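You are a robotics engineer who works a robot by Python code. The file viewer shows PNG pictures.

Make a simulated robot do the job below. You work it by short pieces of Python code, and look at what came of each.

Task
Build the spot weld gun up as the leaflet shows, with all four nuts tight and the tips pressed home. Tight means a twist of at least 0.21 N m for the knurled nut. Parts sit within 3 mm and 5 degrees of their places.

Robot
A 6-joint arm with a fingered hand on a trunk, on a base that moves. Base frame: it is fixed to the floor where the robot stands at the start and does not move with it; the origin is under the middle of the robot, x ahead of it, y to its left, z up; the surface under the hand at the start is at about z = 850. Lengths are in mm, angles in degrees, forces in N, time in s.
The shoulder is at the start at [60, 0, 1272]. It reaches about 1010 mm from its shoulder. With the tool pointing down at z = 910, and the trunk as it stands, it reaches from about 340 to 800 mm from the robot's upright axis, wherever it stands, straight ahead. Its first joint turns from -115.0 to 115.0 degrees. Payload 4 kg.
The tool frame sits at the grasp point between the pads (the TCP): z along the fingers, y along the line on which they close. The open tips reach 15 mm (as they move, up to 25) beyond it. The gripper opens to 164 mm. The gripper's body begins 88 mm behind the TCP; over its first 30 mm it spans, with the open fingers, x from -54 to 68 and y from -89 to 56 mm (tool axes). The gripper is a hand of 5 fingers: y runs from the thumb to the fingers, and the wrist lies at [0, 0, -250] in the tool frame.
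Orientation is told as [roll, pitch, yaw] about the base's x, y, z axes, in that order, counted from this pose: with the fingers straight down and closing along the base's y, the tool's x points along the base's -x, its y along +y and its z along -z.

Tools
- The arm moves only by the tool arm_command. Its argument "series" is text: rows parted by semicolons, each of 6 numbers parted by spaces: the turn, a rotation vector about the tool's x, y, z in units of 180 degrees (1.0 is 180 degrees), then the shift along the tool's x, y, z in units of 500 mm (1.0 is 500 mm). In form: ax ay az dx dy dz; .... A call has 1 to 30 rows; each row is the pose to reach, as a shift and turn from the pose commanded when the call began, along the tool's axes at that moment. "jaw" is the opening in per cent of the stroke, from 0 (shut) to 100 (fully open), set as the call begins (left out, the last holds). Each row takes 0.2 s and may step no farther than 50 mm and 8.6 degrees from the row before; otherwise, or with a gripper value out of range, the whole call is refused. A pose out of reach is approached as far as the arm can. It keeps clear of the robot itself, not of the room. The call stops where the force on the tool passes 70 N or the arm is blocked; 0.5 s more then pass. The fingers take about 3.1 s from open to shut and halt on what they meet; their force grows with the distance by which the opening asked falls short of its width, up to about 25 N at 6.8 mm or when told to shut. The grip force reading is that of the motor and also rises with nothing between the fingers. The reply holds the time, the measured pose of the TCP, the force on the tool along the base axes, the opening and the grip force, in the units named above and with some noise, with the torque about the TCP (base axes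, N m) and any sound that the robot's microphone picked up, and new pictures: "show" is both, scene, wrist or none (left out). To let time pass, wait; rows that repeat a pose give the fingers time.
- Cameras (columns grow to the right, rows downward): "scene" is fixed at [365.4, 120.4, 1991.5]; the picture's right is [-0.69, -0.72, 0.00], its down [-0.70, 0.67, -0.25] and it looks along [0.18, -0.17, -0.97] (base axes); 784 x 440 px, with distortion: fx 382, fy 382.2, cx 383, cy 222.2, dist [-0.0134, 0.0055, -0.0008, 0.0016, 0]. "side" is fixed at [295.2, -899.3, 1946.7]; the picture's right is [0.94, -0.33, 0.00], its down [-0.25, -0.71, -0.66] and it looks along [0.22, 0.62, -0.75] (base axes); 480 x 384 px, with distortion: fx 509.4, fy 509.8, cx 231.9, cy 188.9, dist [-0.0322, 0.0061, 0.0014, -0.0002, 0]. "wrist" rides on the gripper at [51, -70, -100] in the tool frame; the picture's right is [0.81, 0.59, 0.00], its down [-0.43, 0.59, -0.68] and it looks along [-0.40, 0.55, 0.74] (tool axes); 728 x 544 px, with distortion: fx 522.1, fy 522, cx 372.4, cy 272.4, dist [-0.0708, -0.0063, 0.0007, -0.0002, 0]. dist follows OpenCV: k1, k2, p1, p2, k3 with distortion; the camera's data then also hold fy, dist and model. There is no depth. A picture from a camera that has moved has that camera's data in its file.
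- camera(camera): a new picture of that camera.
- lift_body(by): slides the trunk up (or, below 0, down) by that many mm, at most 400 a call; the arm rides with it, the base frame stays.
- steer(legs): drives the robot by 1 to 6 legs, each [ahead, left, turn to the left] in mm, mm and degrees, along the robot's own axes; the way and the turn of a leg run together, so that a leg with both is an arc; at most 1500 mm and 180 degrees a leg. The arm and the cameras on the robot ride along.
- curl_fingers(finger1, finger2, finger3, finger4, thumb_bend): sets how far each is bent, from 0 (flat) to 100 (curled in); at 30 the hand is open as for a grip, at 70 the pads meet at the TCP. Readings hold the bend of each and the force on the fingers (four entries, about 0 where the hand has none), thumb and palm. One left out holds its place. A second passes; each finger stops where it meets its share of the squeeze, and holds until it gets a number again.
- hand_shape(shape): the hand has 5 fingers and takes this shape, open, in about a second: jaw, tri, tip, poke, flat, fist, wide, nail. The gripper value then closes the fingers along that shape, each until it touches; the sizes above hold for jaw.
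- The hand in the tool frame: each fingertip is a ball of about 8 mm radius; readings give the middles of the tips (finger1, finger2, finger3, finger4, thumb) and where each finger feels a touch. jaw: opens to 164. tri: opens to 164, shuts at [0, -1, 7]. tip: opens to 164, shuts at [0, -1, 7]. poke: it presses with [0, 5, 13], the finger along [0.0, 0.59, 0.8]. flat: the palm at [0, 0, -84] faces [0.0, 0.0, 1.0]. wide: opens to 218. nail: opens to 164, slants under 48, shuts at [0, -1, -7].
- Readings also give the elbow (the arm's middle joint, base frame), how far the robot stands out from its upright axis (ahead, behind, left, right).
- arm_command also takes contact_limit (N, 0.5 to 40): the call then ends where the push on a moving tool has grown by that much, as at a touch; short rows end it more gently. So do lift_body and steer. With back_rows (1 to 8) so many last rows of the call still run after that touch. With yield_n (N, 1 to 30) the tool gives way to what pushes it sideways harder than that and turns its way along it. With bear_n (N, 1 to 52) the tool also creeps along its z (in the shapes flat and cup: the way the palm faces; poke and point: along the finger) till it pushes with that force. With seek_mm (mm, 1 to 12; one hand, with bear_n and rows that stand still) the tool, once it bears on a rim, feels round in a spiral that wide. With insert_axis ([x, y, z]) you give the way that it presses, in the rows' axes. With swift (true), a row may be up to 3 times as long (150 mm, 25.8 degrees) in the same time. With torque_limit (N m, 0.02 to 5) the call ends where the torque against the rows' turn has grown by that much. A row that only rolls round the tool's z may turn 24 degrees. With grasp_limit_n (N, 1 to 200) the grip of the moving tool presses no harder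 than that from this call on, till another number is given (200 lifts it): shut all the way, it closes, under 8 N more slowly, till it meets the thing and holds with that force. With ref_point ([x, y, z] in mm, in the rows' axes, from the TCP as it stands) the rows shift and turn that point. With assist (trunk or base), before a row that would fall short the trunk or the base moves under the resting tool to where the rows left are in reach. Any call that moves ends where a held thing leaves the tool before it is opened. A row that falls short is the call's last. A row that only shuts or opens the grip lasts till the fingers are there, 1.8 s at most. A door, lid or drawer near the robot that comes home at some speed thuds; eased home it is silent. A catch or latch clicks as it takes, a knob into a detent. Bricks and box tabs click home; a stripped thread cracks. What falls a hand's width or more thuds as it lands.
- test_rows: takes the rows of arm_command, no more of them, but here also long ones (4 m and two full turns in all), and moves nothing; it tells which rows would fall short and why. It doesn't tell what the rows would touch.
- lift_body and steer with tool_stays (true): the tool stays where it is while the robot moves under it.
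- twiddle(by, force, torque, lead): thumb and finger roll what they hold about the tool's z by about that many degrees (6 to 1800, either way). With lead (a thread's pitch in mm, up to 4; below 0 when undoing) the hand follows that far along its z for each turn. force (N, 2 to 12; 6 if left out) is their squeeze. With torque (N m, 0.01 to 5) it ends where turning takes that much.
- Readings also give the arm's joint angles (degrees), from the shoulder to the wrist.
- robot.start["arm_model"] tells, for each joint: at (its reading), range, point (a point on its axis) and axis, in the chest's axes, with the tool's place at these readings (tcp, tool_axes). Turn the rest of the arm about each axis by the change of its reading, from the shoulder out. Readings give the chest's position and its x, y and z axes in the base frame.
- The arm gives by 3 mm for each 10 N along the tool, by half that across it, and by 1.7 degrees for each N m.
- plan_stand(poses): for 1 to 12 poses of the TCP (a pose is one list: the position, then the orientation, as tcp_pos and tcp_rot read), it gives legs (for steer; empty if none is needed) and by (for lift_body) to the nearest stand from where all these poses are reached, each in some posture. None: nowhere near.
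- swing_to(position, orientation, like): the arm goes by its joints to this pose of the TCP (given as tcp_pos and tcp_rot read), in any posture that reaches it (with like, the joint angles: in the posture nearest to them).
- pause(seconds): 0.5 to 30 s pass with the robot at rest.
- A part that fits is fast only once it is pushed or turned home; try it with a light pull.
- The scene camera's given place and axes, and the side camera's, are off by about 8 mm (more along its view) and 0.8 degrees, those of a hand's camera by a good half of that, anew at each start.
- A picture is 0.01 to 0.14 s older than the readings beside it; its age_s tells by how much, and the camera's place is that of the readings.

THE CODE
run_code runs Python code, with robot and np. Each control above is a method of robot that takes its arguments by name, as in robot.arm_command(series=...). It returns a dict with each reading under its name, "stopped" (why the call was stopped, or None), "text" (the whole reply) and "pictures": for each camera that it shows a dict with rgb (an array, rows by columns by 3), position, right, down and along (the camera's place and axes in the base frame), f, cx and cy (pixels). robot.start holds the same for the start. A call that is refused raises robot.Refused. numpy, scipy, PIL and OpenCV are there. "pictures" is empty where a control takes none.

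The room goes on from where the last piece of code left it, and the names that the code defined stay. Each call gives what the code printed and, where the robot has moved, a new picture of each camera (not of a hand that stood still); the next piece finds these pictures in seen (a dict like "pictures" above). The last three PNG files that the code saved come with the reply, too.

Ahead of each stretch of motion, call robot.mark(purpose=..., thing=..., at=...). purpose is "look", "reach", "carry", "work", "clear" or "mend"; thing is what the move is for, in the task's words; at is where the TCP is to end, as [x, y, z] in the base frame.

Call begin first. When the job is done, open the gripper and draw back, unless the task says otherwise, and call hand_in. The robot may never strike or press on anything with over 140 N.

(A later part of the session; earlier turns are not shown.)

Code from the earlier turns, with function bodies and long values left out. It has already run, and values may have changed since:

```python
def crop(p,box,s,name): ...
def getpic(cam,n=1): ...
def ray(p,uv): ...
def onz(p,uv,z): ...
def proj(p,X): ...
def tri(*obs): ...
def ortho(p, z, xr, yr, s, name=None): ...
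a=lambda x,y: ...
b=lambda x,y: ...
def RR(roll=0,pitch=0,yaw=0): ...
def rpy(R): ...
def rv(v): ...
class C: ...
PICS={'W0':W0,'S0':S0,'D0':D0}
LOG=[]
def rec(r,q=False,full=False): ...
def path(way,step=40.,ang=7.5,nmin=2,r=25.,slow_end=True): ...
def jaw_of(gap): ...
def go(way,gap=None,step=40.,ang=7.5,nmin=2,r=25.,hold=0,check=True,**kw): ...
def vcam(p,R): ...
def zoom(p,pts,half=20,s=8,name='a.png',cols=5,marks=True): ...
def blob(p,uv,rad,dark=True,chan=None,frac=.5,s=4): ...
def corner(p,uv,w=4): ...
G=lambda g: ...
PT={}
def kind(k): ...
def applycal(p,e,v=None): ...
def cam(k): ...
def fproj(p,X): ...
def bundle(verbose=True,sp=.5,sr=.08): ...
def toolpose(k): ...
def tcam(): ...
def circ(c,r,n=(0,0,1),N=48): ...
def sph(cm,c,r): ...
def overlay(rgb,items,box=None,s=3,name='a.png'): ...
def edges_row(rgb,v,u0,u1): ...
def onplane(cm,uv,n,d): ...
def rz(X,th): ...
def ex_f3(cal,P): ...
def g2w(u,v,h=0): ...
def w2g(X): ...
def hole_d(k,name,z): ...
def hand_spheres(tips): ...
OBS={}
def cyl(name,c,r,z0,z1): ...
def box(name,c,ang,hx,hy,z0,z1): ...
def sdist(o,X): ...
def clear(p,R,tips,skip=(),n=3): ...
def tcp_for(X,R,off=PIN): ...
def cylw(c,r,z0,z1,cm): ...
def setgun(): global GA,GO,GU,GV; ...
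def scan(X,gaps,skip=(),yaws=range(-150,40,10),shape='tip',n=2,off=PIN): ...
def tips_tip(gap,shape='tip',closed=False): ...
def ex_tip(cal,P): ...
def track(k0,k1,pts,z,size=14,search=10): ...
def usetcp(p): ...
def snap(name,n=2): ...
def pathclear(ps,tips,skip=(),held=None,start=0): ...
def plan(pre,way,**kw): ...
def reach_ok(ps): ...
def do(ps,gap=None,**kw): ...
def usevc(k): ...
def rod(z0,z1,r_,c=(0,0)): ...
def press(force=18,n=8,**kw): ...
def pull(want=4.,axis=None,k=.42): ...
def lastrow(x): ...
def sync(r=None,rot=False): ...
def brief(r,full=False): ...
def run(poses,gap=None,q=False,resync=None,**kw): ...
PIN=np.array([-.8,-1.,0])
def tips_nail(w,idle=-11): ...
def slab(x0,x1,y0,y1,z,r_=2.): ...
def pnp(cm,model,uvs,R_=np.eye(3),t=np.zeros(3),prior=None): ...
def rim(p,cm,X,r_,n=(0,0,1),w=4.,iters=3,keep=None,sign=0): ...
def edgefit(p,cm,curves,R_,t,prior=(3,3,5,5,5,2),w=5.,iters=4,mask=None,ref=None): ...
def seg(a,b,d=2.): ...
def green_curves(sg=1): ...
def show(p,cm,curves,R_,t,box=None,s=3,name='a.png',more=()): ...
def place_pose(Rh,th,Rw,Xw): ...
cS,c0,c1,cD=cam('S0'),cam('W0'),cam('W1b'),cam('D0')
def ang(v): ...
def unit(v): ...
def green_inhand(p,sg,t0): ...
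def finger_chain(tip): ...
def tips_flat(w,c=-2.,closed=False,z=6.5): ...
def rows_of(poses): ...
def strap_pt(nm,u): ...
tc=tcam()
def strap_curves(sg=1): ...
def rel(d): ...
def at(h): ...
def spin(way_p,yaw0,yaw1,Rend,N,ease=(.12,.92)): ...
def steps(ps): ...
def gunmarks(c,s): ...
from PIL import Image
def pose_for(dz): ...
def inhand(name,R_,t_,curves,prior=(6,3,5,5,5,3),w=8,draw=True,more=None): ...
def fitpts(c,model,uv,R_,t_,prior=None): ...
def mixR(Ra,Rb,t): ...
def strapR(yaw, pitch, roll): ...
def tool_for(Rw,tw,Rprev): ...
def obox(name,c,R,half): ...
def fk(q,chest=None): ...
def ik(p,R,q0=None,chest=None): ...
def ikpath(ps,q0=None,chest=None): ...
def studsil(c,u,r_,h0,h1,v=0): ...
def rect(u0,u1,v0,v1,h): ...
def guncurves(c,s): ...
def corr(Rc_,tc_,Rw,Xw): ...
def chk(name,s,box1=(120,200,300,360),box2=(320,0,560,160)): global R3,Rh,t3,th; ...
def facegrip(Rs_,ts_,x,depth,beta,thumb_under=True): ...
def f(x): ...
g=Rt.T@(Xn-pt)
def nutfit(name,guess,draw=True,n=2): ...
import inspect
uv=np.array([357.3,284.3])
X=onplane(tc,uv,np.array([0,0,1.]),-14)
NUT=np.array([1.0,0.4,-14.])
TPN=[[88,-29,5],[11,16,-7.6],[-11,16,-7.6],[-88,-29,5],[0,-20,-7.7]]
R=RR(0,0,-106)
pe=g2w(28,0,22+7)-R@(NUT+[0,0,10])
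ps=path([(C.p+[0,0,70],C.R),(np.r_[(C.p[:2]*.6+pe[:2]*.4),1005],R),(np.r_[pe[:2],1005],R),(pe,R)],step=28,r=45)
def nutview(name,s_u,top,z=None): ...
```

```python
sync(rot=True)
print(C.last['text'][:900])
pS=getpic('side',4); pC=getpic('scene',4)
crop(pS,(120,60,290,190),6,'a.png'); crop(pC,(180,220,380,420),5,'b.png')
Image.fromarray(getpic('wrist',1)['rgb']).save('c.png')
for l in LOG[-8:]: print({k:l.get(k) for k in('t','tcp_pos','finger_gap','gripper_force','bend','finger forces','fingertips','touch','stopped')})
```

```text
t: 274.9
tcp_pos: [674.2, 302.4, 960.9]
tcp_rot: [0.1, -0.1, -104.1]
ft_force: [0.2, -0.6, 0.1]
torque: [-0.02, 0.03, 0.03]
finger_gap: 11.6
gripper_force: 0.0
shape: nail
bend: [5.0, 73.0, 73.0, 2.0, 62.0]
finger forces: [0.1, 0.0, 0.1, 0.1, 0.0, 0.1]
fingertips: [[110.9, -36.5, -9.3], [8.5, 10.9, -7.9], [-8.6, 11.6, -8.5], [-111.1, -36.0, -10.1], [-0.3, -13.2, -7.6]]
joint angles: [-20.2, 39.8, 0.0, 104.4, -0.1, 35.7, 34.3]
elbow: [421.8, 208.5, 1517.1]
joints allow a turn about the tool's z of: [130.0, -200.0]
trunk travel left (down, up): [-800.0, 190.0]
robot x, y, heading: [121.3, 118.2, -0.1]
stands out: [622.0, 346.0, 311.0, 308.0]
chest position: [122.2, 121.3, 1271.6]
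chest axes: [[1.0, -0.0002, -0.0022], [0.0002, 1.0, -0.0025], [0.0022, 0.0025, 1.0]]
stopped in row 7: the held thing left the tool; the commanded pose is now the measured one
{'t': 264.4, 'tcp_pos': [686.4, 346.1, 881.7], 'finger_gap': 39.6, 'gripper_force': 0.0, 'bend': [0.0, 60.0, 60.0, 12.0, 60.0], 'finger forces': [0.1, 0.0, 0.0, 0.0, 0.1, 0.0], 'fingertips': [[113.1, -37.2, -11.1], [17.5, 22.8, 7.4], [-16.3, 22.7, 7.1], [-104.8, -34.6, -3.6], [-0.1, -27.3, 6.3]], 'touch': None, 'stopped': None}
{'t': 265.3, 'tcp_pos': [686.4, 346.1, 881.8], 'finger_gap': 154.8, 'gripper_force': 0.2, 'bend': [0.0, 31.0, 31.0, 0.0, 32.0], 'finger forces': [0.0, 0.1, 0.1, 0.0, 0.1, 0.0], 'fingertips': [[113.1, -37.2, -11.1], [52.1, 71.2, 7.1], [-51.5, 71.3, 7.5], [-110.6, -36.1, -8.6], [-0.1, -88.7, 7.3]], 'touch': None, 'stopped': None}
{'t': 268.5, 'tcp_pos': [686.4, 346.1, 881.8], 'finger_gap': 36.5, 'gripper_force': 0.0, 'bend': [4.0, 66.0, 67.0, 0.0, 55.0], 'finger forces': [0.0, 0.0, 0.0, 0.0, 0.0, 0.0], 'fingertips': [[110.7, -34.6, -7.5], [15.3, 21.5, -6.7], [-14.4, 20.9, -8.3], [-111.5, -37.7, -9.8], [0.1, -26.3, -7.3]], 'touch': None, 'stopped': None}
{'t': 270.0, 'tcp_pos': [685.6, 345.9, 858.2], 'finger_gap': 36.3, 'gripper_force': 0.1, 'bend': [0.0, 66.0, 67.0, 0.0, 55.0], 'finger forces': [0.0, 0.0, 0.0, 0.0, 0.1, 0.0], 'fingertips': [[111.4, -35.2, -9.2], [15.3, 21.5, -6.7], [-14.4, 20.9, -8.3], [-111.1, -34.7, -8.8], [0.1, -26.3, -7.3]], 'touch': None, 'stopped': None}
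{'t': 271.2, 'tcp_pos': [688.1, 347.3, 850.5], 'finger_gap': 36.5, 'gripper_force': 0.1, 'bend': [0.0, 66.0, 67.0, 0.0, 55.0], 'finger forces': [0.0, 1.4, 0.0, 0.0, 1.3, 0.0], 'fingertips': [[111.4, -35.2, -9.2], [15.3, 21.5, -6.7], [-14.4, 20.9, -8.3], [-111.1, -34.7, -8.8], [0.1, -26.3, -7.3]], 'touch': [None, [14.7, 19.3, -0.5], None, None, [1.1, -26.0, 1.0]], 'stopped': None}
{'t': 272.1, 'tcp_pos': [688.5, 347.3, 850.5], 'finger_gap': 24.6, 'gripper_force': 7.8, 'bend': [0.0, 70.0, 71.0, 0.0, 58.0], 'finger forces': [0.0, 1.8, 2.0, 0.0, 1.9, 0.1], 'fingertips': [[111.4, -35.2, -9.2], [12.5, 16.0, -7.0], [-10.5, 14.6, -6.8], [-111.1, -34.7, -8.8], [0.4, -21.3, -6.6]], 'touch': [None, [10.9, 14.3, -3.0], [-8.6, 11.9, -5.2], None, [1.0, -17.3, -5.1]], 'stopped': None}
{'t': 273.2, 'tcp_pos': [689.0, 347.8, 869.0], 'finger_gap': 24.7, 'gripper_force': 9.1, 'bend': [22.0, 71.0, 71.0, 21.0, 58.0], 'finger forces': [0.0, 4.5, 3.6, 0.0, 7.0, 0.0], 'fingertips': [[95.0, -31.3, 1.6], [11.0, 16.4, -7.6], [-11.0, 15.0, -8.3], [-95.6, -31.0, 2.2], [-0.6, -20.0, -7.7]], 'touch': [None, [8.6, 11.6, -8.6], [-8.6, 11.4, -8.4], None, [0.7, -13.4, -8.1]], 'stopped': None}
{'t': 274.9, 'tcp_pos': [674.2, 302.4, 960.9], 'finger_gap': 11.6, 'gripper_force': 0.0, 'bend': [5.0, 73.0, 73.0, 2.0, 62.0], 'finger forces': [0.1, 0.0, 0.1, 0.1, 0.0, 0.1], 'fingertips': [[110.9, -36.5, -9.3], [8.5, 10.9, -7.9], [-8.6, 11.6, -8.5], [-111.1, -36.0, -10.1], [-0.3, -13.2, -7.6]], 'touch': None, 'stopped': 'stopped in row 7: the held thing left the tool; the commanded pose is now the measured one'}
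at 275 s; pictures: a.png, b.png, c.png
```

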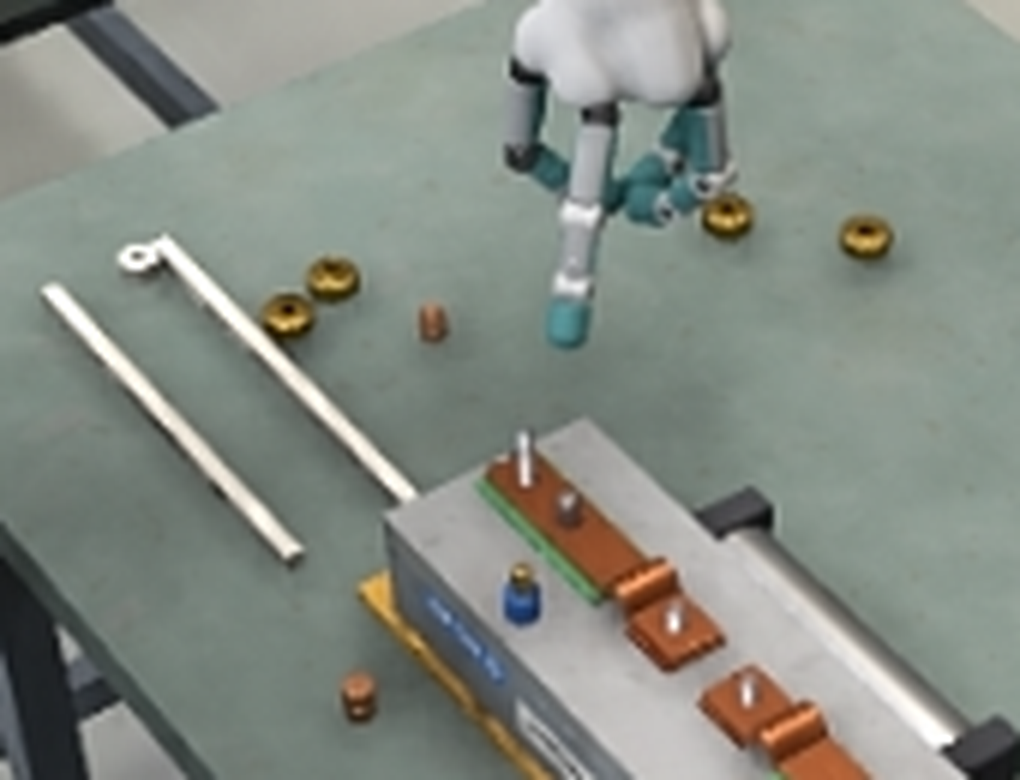

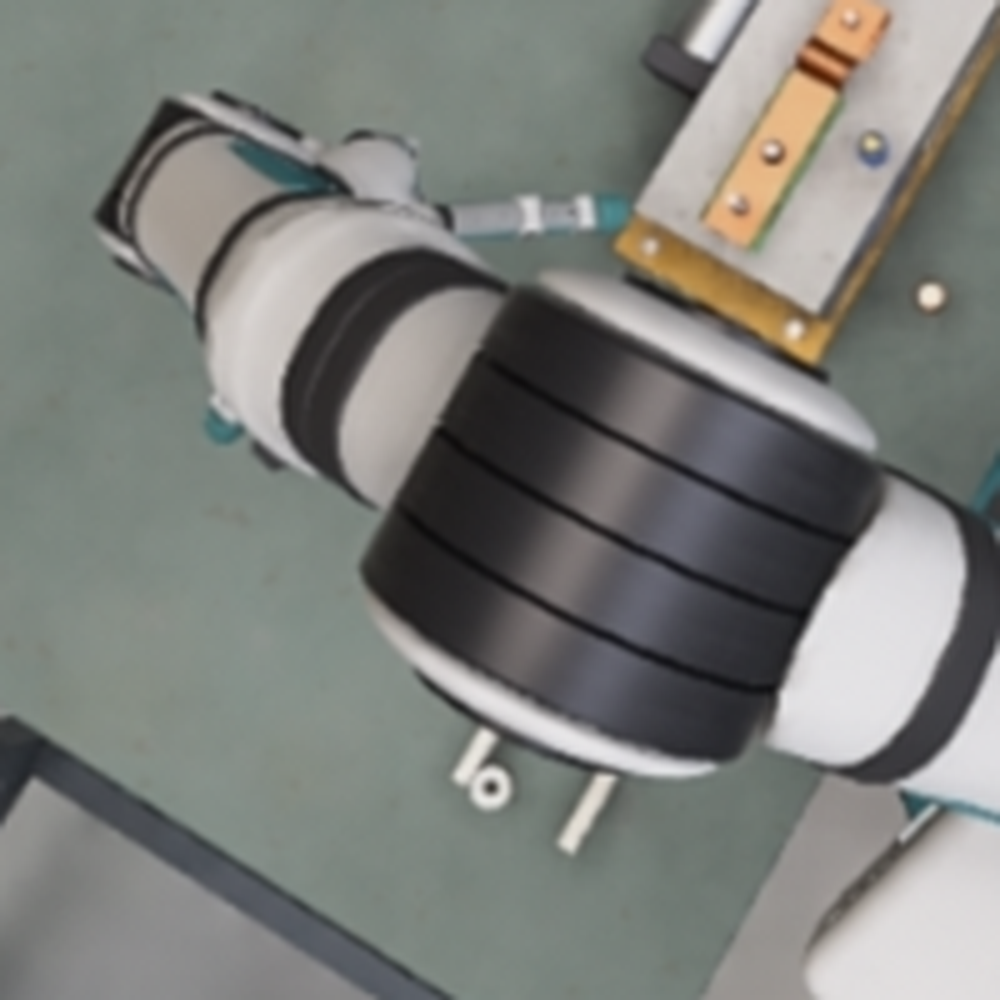

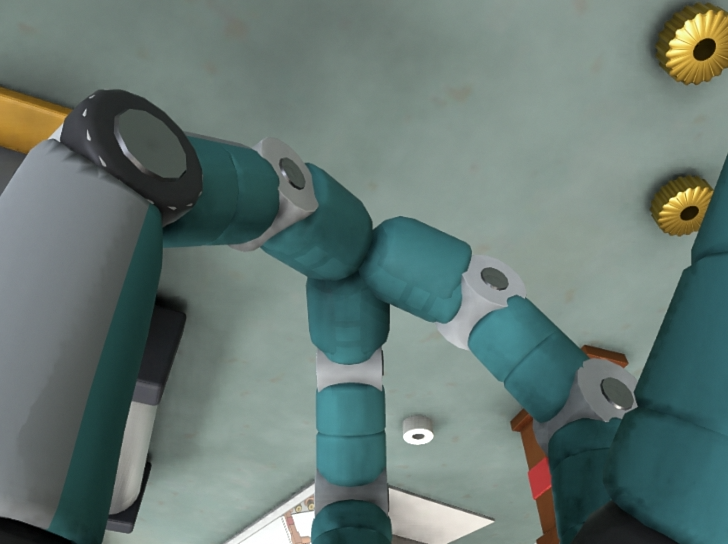

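```python
p=snap('N7',2); c=cam('N7')
for k,uv,rad in(('n2',(705,48),22),('n1',(689,212),16)):
    u,ax=blob(p,uv,rad); print(k,u,onz(c,u,860.3).round(1),PT[k])
u,ax=blob(p,(418,436),10); print('wash',u,onz(c,u,861.5).round(1),PT['wash'])
for k,uv in(('n3',(120+333/6,60+272/6)),('n4',(120+288/6,60+311/6)),('n2',(120+727/6,60+211/6)),('n1',(120+866/6,60+231/6))):
    print(k,onz(cD,np.array(uv),860.3).round(1))
print('tipP',onz(cD,np.array((120+432/6,60+308/6)),869).round(1),PT['tipP'])
```

```text
n2 [704.09  49.07] [766.8 397.5 860.3] [747.83 385.21 863.41]
n1 [688.95 212.75] [835.3 353.8 860.3] [832.54 355.86 864.16]
wash [417.74 436.06] [870.9 125.6 861.5] [872.96 124.32 861.08]
n3 [541.4 417.5 860.3]
n4 [509.6 393.2 860.3]
n2 [766.6 397.6 860.3]
n1 [834.8 355.5 860.3]
tipP [582.7 359.8 869. ] [581.08 363.86 870.15]
at 275 s; pictures: none, as the robot has not moved
```

```python
print(list(PICS.keys())[-12:])
ims=[]
for k in list(PICS.keys())[-12:]:
    if k[0]=='N' and k in('N1','N3','N4','N5'):
        c=cam(k); print(k,PICS[k]['r']['t'],PICS[k]['r']['tcp_pos'])
        ims.append(overlay(PICS[k]['rgb'],[(c,circ(np.array([747.8,385.2,860.3]),14),(255,0,255)),(c,circ(np.array([766.7,397.5,860.3]),14),(0,255,255))],None,1,None))
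while len(ims)<4: ims.append(ims[0]*0)
Image.fromarray(np.vstack([np.hstack(ims[:2]),np.hstack(ims[2:4])])).save('a.png')
```

```text
['SV8', 'SV9', 'SV10', 'SV11', 'SV12', 'N1', 'N2', 'N3', 'N4', 'N5', 'N6', 'N7']
N1 260.8 [684.5, 351.7, 892.8]
N3 270.0 [685.6, 345.9, 858.2]
N4 273.2 [689.0, 347.8, 869.0]
N5 273.2 [689.0, 347.8, 869.0]
at 275 s; pictures: a.png
```

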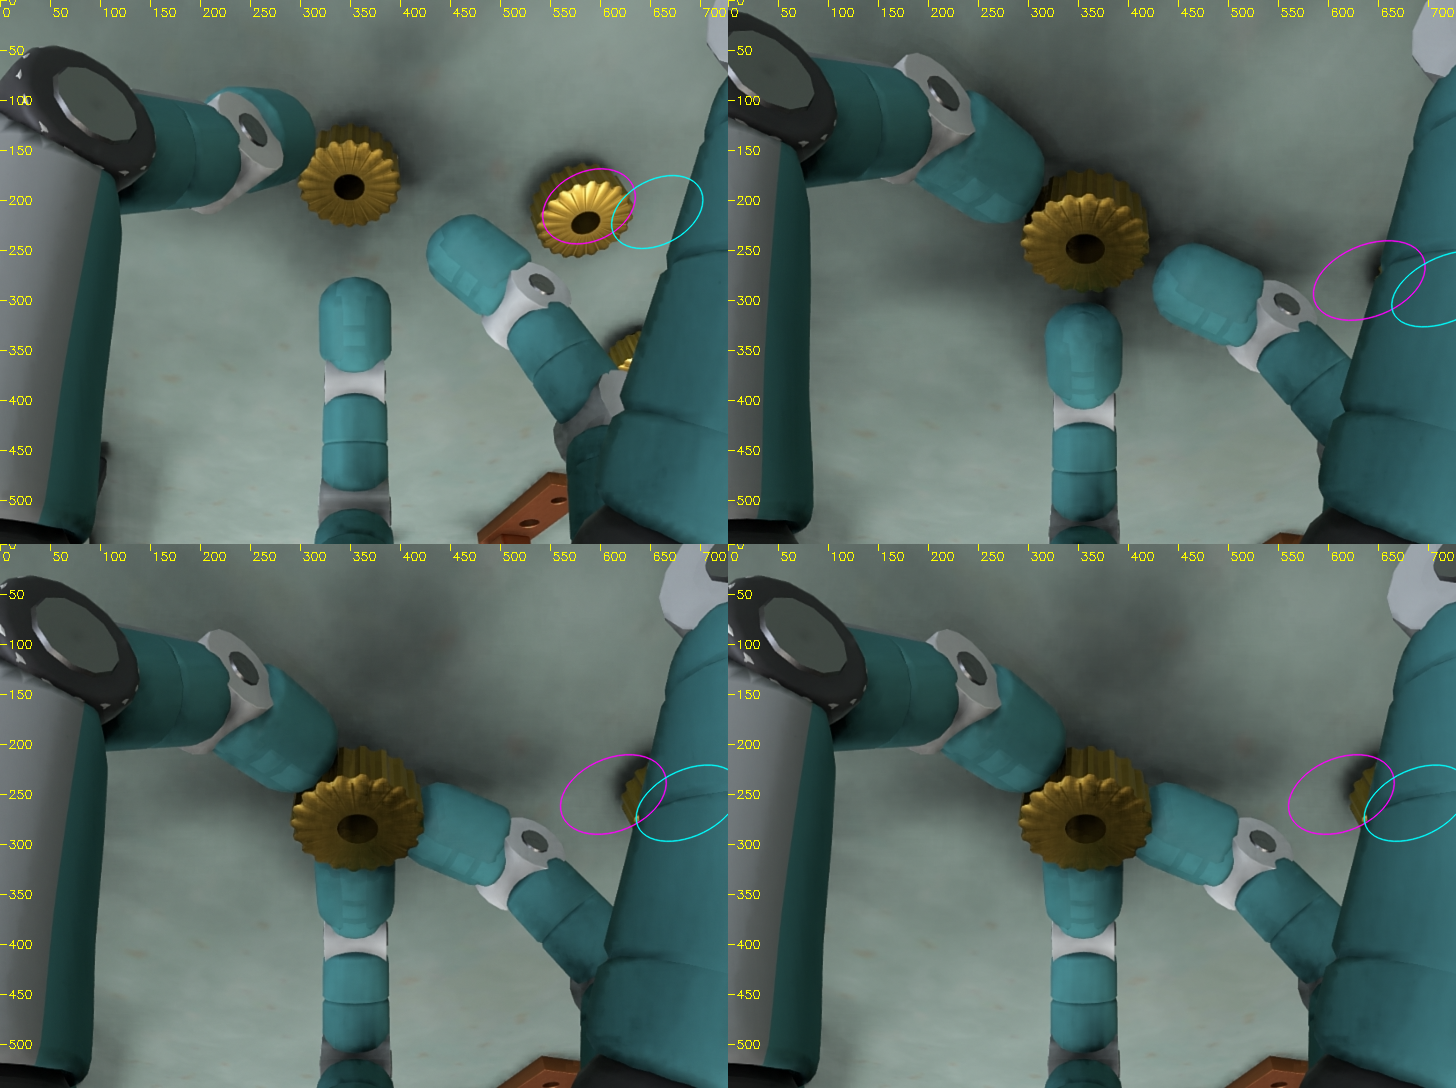

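```python
PT['n2']=np.array([766.7,397.5,860.3]); PT['n1']=np.array([835.,354.5,860.3]); PT['n3']=np.array([540.,417.5,860.3]); PT['n4']=np.array([508.,393.2,860.3])
for k in('n1','n2','n3','n4'): OBS[k]=('c',PT[k][:2].copy(),14,850.5,860.5)
R=RR(0,0,-106); pe=np.r_[PT['n2'][:2],868.]
ps=path([(np.r_[pe[:2]*.85+C.p[:2]*.15,915],R),(pe,R)],step=30,r=40)
print(len(ps),pathclear(ps,tips_nail(38)),clear(pe-[0,0,17.5],R,tips_nail(38),skip=('table','n2')))
robot.mark(purpose='reach',thing='knurled nut',at=[766.7,397.5,850.5])
r=do(ps,gap=38)
p=snap('N8',2); c=cam('N8'); u0=fproj(c,PT['n2'])[0]; u,ax=blob(p,u0,24); X=onz(c,u,860.3); print(u0,u,ax,X.round(2),RR(*r['tcp_rot']).T@(X-r['tcp_pos']),r['fingertips'])
overlay(p['rgb'],[(c,circ(X,14),(255,0,255)),(c,circ(X-[0,0,10],14),(0,255,255))],(240,100,480,340),4,'a.png')
```

```text
8 [(11.1, 'n2', 'f2.2', 7), (16.3, 'table', 'f2.2', 7), (38.3, 'gun', 'f4.2', 0), (51.6, 'strapL', 'f4.2', 0)] [(14.6, 'n1', 'f3.1'), (102.0, 'gunplate', 'f4.2'), (113.4, 'tipP', 'f5.0')]
t=277.5 pos [765.6, 397.0, 869.8] rot [0.0, 0.1, -106.1] F [-0.6, 0.2, -0.5] T [-0.03, 0.01, 0.01] gap 38.5 gf 0.1 ff [0.1, 0.1, 0.0, 0.1, 0.0, 0.1]
    miss [-1.1 -0.5  1.8] [ 0.1 -0.  -0.1]
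[358.86 221.45] [349.55 230.41] (28.411285400390625, 32.89992904663086) [766.52 393.76 860.3 ] [-2.87  1.78  9.5 ] [[113.1, -35.7, -11.2], [15.4, 22.0, -7.4], [-16.1, 21.7, -7.9], [-113.5, -36.3, -11.1], [-0.6, -27.4, -8.0]]
at 278 s; pictures: scene, wrist, side, a.png
```

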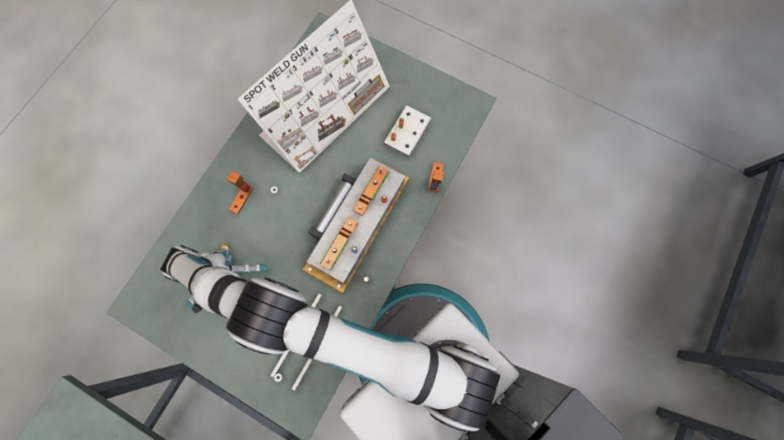

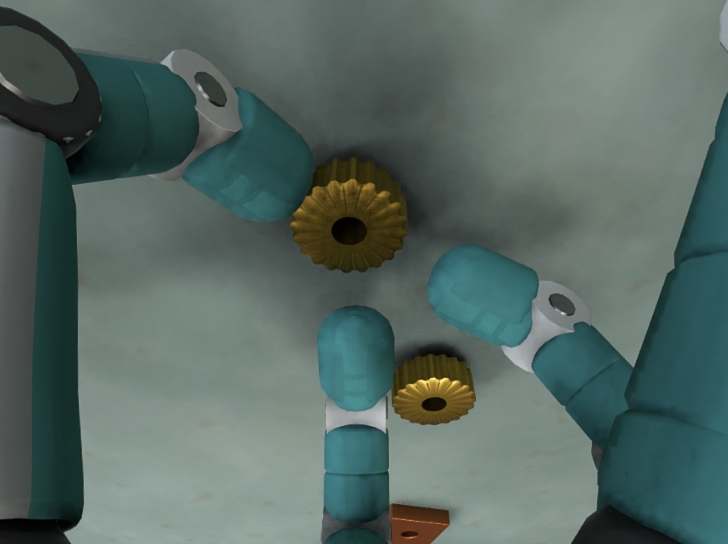

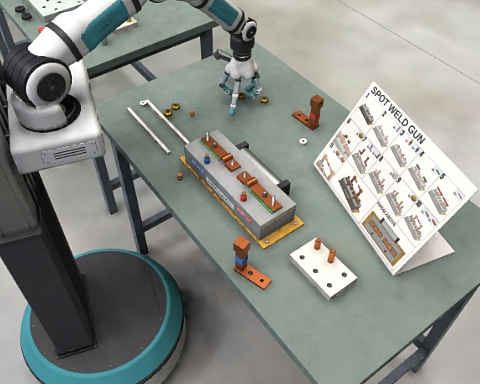

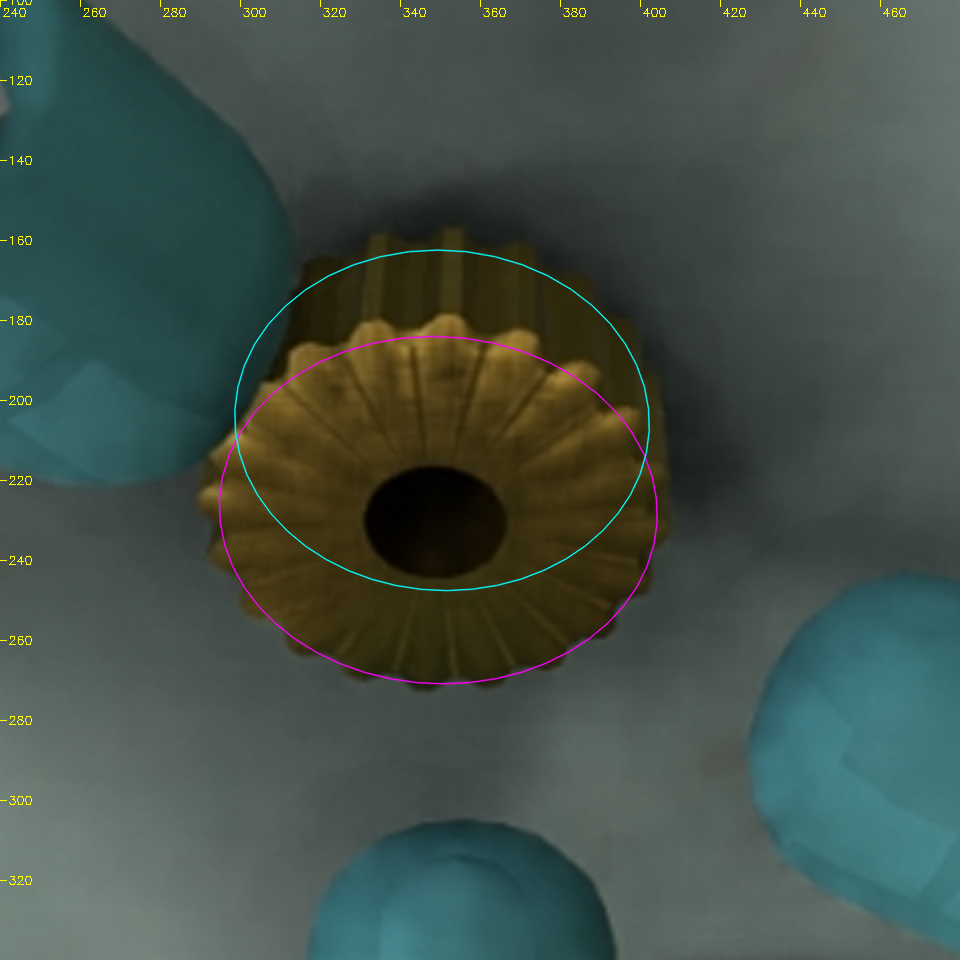

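```python
print(PIN)
Rt=RR(*C.last['tcp_rot']); d=Rt@np.array([-2.87+.5,1.78-1.2,0]); d[2]=0
p1=C.p+d; 
ps=[(np.r_[p1[:2],C.p[2]-5],C.R),(np.r_[p1[:2],C.p[2]-10],C.R),(np.r_[p1[:2],C.p[2]-14],C.R),(np.r_[p1[:2],C.p[2]-17],C.R),(np.r_[p1[:2],C.p[2]-19],C.R),(np.r_[p1[:2],C.p[2]-21],C.R),(np.r_[p1[:2],C.p[2]-23],C.R)]
r=run(ps,contact_limit=3); print(r['fingertips'],r.get('touch'))
r=run([(C.p,C.R)]*7,gap=0,grasp_limit_n=5,bear_n=4); print(r['bend'],r['fingertips'],r.get('touch'))
X,uv=nutfit('N9',[-1,2,-10.5]); 
```

```text
[-0.8 -1.   0. ]
t=279.6 pos [767.4, 394.0, 849.4] rot [0.1, 0.1, -106.1] F [-0.4, -0.3, 0.9] T [-0.02, 0.01, 0.03] gap 38.7 gf 0.1 ff [0.0, 0.5, 0.2, 0.0, 0.5, 0.0]
   STOPPED: stopped in row 7: the force on the tool changed by as much as was asked; the commanded pose now lies on the row's line, as far along as the tool got
    touch : [None, [15.8, 21.3, 0.4], None, None, [-0.3, -26.7, -0.5]]
    miss [ 1.  -1.   4.1] [ 0.1 -0.1 -0.1]
[[113.1, -35.7, -11.2], [16.3, 21.3, -8.2], [-16.1, 21.7, -7.9], [-113.5, -36.3, -11.1], [-0.6, -27.4, -8.0]] [None, [15.8, 21.3, 0.4], None, None, [-0.3, -26.7, -0.5]]
t=281.9 pos [767.0, 394.3, 849.8] rot [-0.1, 0.2, -106.1] F [-1.0, -0.6, 6.1] T [0.1, 0.22, 0.01] gap 25.1 gf 5.2 ff [3.2, 2.2, 1.7, 3.2, 3.0, 0.0]
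    mean force : [-0.11, -0.1, 4.65]
    touch : [[107.3, -34.1, 1.4], [7.2, 11.1, -8.6], [-5.4, 11.6, -8.3], [-108.0, -35.5, -0.5], [0.7, -14.0, -7.4]]
    miss [ 0.6 -0.7  0.4] [ 0.2  0.  -0.1]
[10.0, 71.0, 71.0, 10.0, 58.0] [[107.1, -35.4, -5.3], [11.2, 16.0, -8.0], [-10.2, 14.2, -7.5], [-107.0, -34.5, -6.1], [-1.0, -19.7, -8.6]] [[107.3, -34.1, 1.4], [7.2, 11.1, -8.6], [-5.4, 11.6, -8.3], [-108.0, -35.5, -0.5], [0.7, -14.0, -7.4]]
hole [351.6 284.5] [29.7 40.2] dia 9.18 tool [ -2.08   2.38 -10.5 ]
at 282 s; pictures: scene, wrist, side, a.png
```

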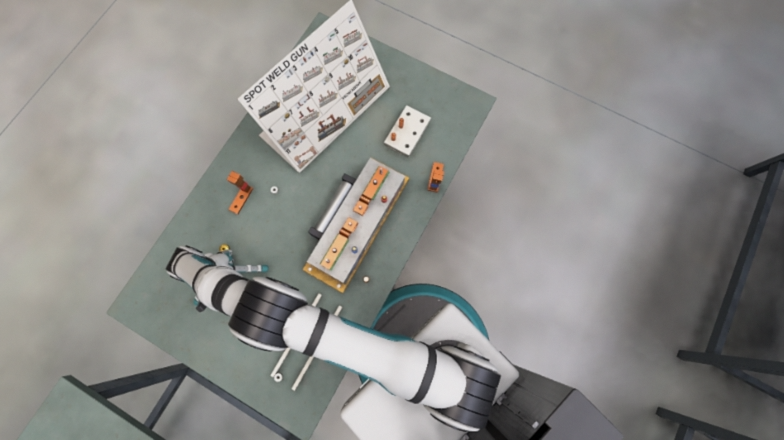

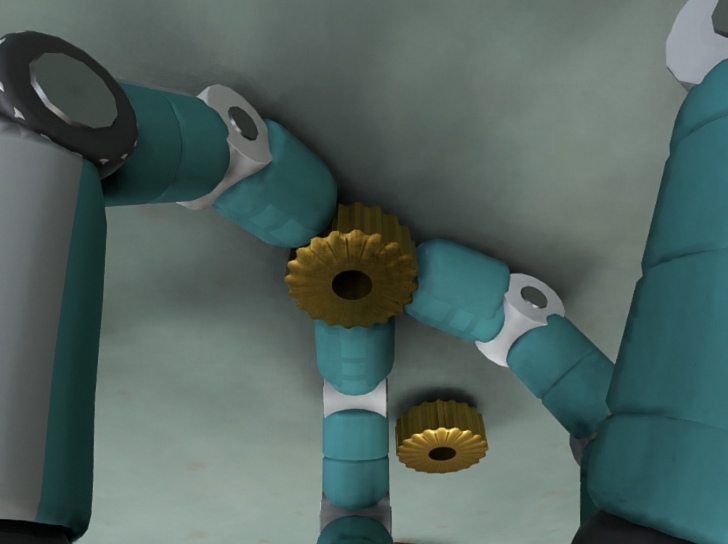

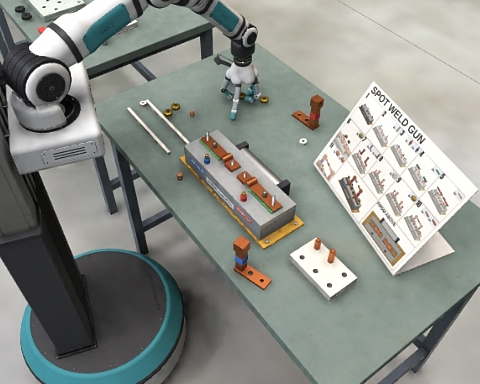

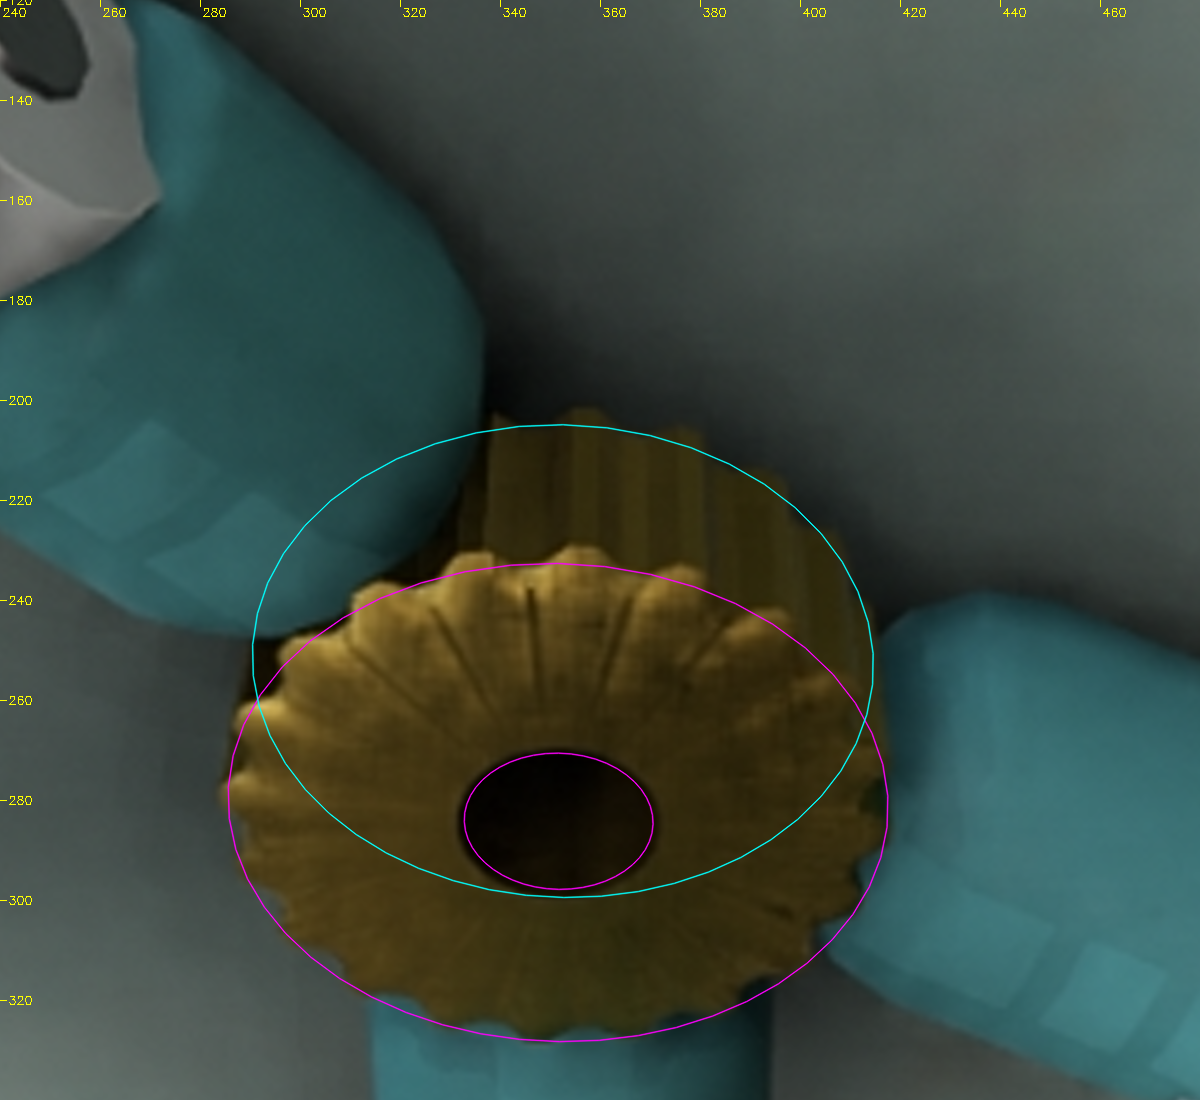

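```python
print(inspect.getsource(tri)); 
obs=[]
for k,uv,rad in(('N7',(689,212),16),('N8',(433,404),17),('N9',(442,453),18)):
    u,ax=blob(PICS[k],uv,rad); obs.append((cam(k),u)); print(k,u,ax,[onz(cam(k),u,z).round(1) for z in(860,864)])
print(tri(obs))
zoom(PICS['N9'],{'a':(442,435)},55,8,'a.png',marks=False)
g=PICS['N9']['rgb'].astype(float); g=(np.clip((g/110)**.6,0,1)*255).astype('u1'); zoom(g,{'a':(442,435)},55,8,'b.png',marks=False)
crop(pS,(225,85,275,112),20,'c.png')
```

```text
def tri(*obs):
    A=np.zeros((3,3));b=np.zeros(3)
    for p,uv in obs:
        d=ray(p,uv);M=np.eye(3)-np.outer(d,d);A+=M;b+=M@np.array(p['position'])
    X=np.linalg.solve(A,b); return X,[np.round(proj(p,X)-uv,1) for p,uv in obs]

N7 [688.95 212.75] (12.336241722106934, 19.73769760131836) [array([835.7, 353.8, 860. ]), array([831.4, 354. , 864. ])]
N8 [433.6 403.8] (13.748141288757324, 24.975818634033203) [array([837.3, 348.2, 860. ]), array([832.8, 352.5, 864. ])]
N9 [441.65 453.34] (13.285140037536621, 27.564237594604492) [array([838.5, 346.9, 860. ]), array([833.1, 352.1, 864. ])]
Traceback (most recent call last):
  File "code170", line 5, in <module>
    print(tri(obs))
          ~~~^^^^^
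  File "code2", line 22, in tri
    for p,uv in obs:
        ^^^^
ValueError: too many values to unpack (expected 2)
at 282 s; pictures: none, as the robot has not moved
```

```python
print(tri(*obs))
g=PICS['N9']['rgb'].astype(float); g=(np.clip((g/110)**.6,0,1)*255).astype('u1'); zoom(g,{'a':(442,435)},55,8,'b.png',marks=False)
crop(pS,(225,85,275,112),20,'c.png')
```

```text
(array([830.82, 354.12, 865.37]), [array([0.9, 0.9]), array([-0.7, -0.8]), array([-0.4, -0.7])])
at 282 s; pictures: b.png, c.png
```

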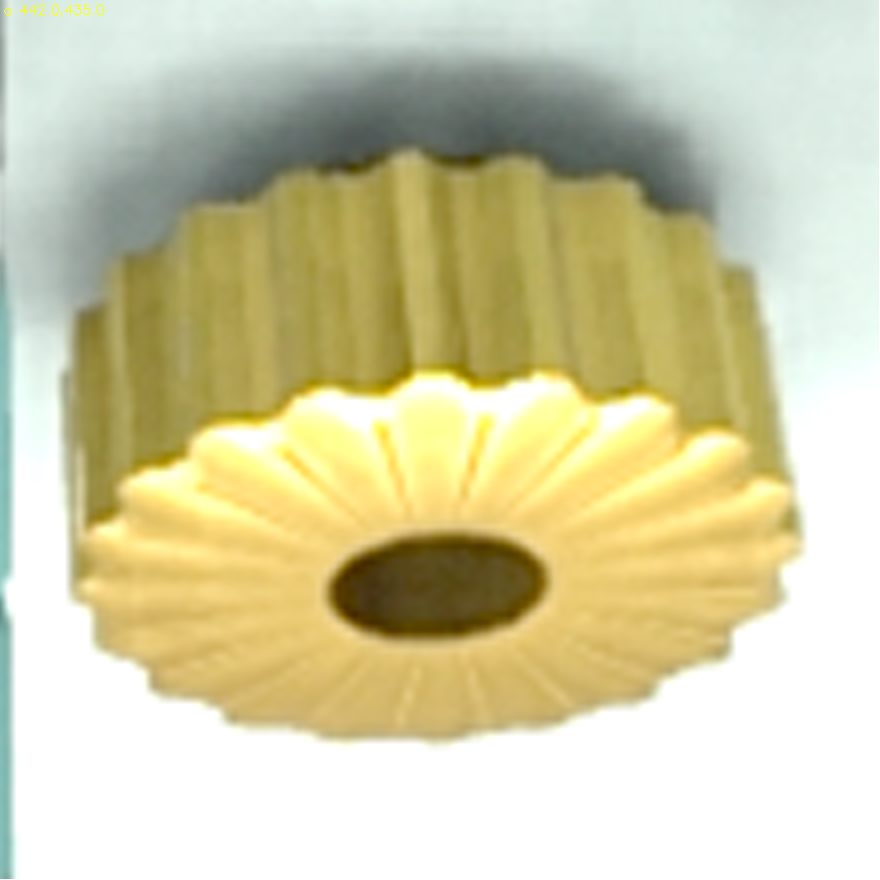

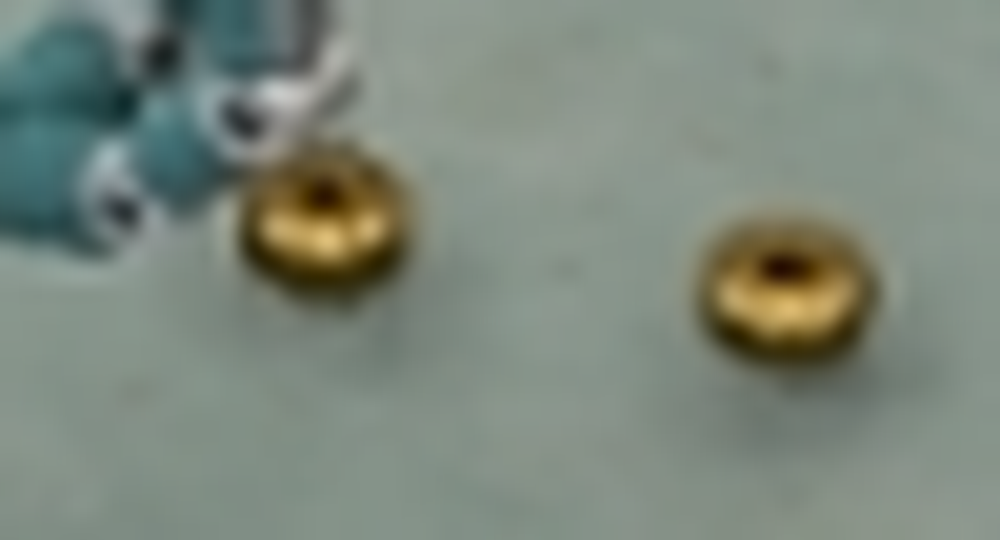

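```python
for l in LOG:
    if l.get('t') and 259<l['t']<265: print({k:l.get(k) for k in('t','tcp_pos','ft_force','finger_gap','gripper_force','finger forces','fingertips','touch','stopped')})
c=cam('N2'); Image.fromarray(PICS['N2']['rgb']).save('a.png'); print(PICS['N2']['r']['t'])
X=onplane(tc,np.array([351.6,284.5]),np.array([0,0,1.]),-15); print(X)
overlay(PICS['N9']['rgb'],[(tc,circ(X,14.3),(255,0,255)),(tc,circ(X,4.3),(255,0,255)),(tc,circ(X+[0,0,10],14.3),(0,255,255))],(240,150,480,360),4,'b.png')
```

```text
{'t': 260.8, 'tcp_pos': [684.5, 351.7, 892.8], 'ft_force': [0.5, 0.0, -0.5], 'finger_gap': 40.9, 'gripper_force': 0.1, 'finger forces': [0.1, 0.0, 0.0, 0.0, 0.0, 0.0], 'fingertips': [[113.1, -37.2, -11.1], [15.6, 23.1, 7.9], [-15.8, 22.5, 6.3], [-104.8, -34.6, -3.6], [-0.1, -27.3, 6.3]], 'touch': None, 'stopped': None}
{'t': 263.1, 'tcp_pos': [687.9, 344.7, 865.1], 'ft_force': [-0.2, 0.3, 2.1], 'finger_gap': 40.1, 'gripper_force': 0.1, 'finger forces': [0.0, 1.2, 0.6, 0.0, 0.0, 0.1], 'fingertips': [[113.1, -37.2, -11.1], [15.6, 23.1, 7.9], [-15.4, 21.7, 7.1], [-104.8, -34.6, -3.6], [-0.1, -27.3, 6.3]], 'touch': [None, [17.7, 20.9, 15.5], [-15.2, 21.7, 15.7], None, None], 'stopped': "stopped in row 7: the force on the tool changed by as much as was asked; the commanded pose now lies on the row's line, as far along as the tool got"}
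{'t': 264.4, 'tcp_pos': [686.4, 346.1, 881.7], 'ft_force': [-0.4, 0.0, 0.4], 'finger_gap': 39.6, 'gripper_force': 0.0, 'finger forces': [0.1, 0.0, 0.0, 0.0, 0.1, 0.0], 'fingertips': [[113.1, -37.2, -11.1], [17.5, 22.8, 7.4], [-16.3, 22.7, 7.1], [-104.8, -34.6, -3.6], [-0.1, -27.3, 6.3]], 'touch': None, 'stopped': None}
263.1
[  0.63  -0.98 -15.  ]
at 282 s; pictures: a.png, b.png
```

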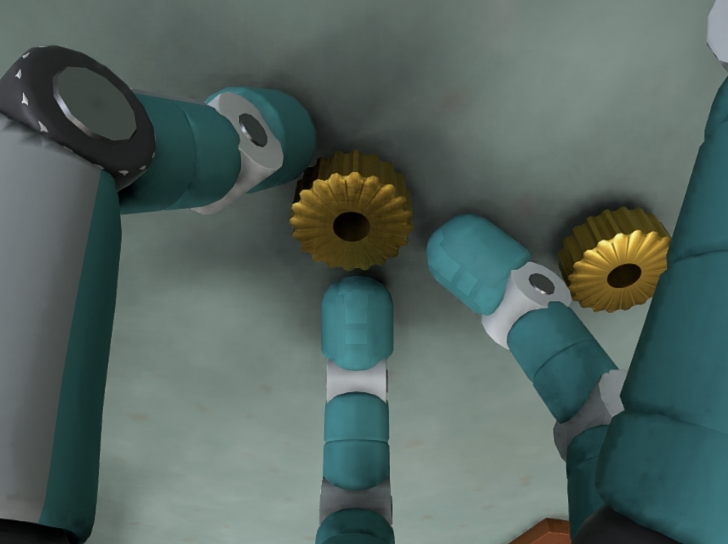

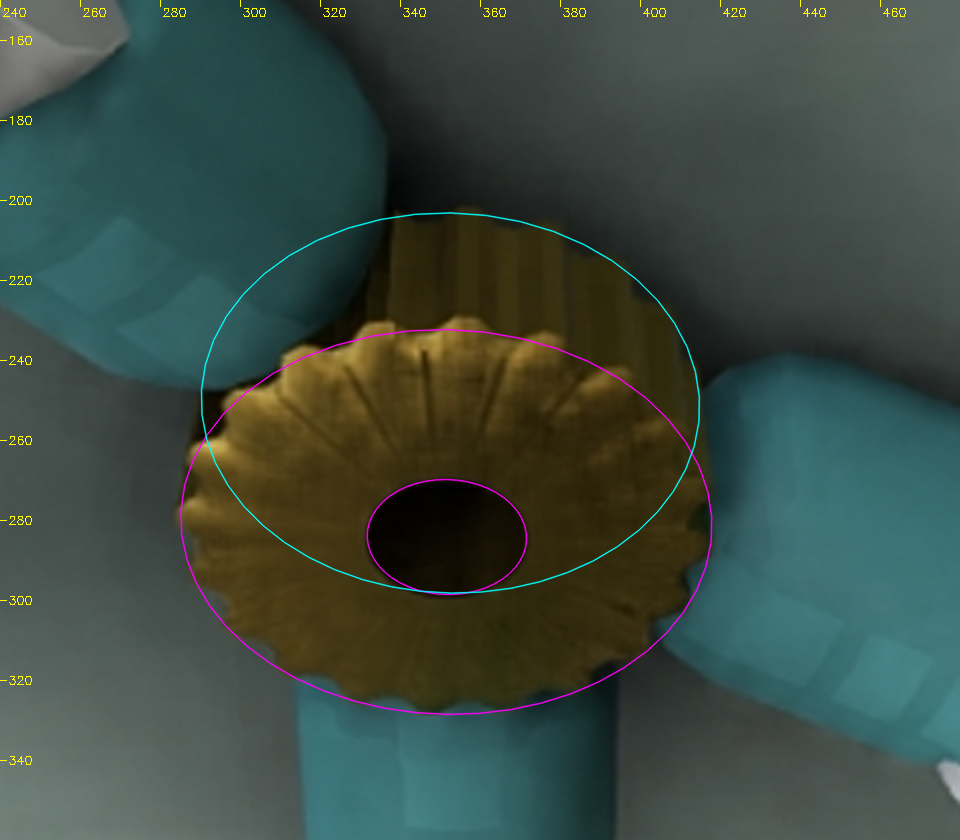

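```python
for k in('n1','n2','n3','n4'): OBS[k]=('c',OBS[k][1],14.3,850.5,865.)
PT['n1']=np.array([831.5,354.,865.]); OBS['n1']=('c',PT['n1'][:2].copy(),14.3,850.5,865.)
for k,uv in(('n3',(120+333/6,60+272/6)),('n4',(120+288/6,60+311/6)),('n1',(120+866/6,60+231/6))): print(k,onz(cD,np.array(uv),865).round(1))
robot.mark(purpose='mend',thing='knurled nut',at=[767.,394.3,866.])
P0=C.p.copy(); R=C.R.copy()
r=run([(P0+[0,0,1],R),(P0+[0,0,4],R),(P0+[0,0,14],R),(P0+[0,0,30],R),(P0+[0,0,42],R),(P0+[0,0,46],R)],gap=42,resync=False)
r=rec(robot.hand_shape(shape='tip'))
robot.mark(purpose='reach',thing='knurled nut',at=[767.,394.3,866.])
P1=C.p.copy()
r=run([(P1,R)]*8+[(P1-[0,0,z],R) for z in(3,8,14,19)],gap=42,resync=False); print(r['fingertips'])
X,uv=nutfit('N10',[0,0,r['tcp_pos'][2]-865])
```

```text
n3 [540.3 411.8 865. ]
n4 [508.7 387.6 865. ]
n1 [832.5 350.  865. ]
t=283.6 pos [767.0, 393.9, 894.1] rot [0.1, 0.1, -106.1] F [-1.0, 0.2, -0.1] T [0.0, -0.02, 0.0] gap 40.7 gf 0.0 ff [0.1, 0.0, 0.1, 0.0, 0.0, 0.1]
    miss [ 0.6 -1.1  0.1] [ 0.1 -0.1 -0.1]
t=284.5 pos [766.9, 393.9, 894.0] rot [0.1, 0.1, -106.1] F [-1.0, -1.5, 0.3] T [-0.04, -0.01, -0.02] gap 153.7 gf 0.1 ff [0.0, 0.1, 0.1, 0.1, 0.0, 0.0]
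t=289.6 pos [766.7, 393.7, 875.9] rot [0.1, 0.1, -106.1] F [-0.4, -0.9, -0.4] T [-0.02, 0.01, -0.01] gap 41.7 gf 0.1 ff [0.0, 0.1, 0.0, 0.1, 0.1, 0.0]
    miss [ 0.3 -1.3  0.9] [ 0.1 -0.1 -0.1]
[[113.3, -36.7, -10.8], [16.5, 22.7, 6.7], [-16.9, 23.4, 6.0], [-112.0, -36.7, -11.7], [-0.3, -28.8, 7.5]]
hole [354.5 212.2] [27.7 34. ] dia 8.62 tool [ 0.99 -1.21 10.9 ]
at 290 s; pictures: scene, wrist, side, a.png
```

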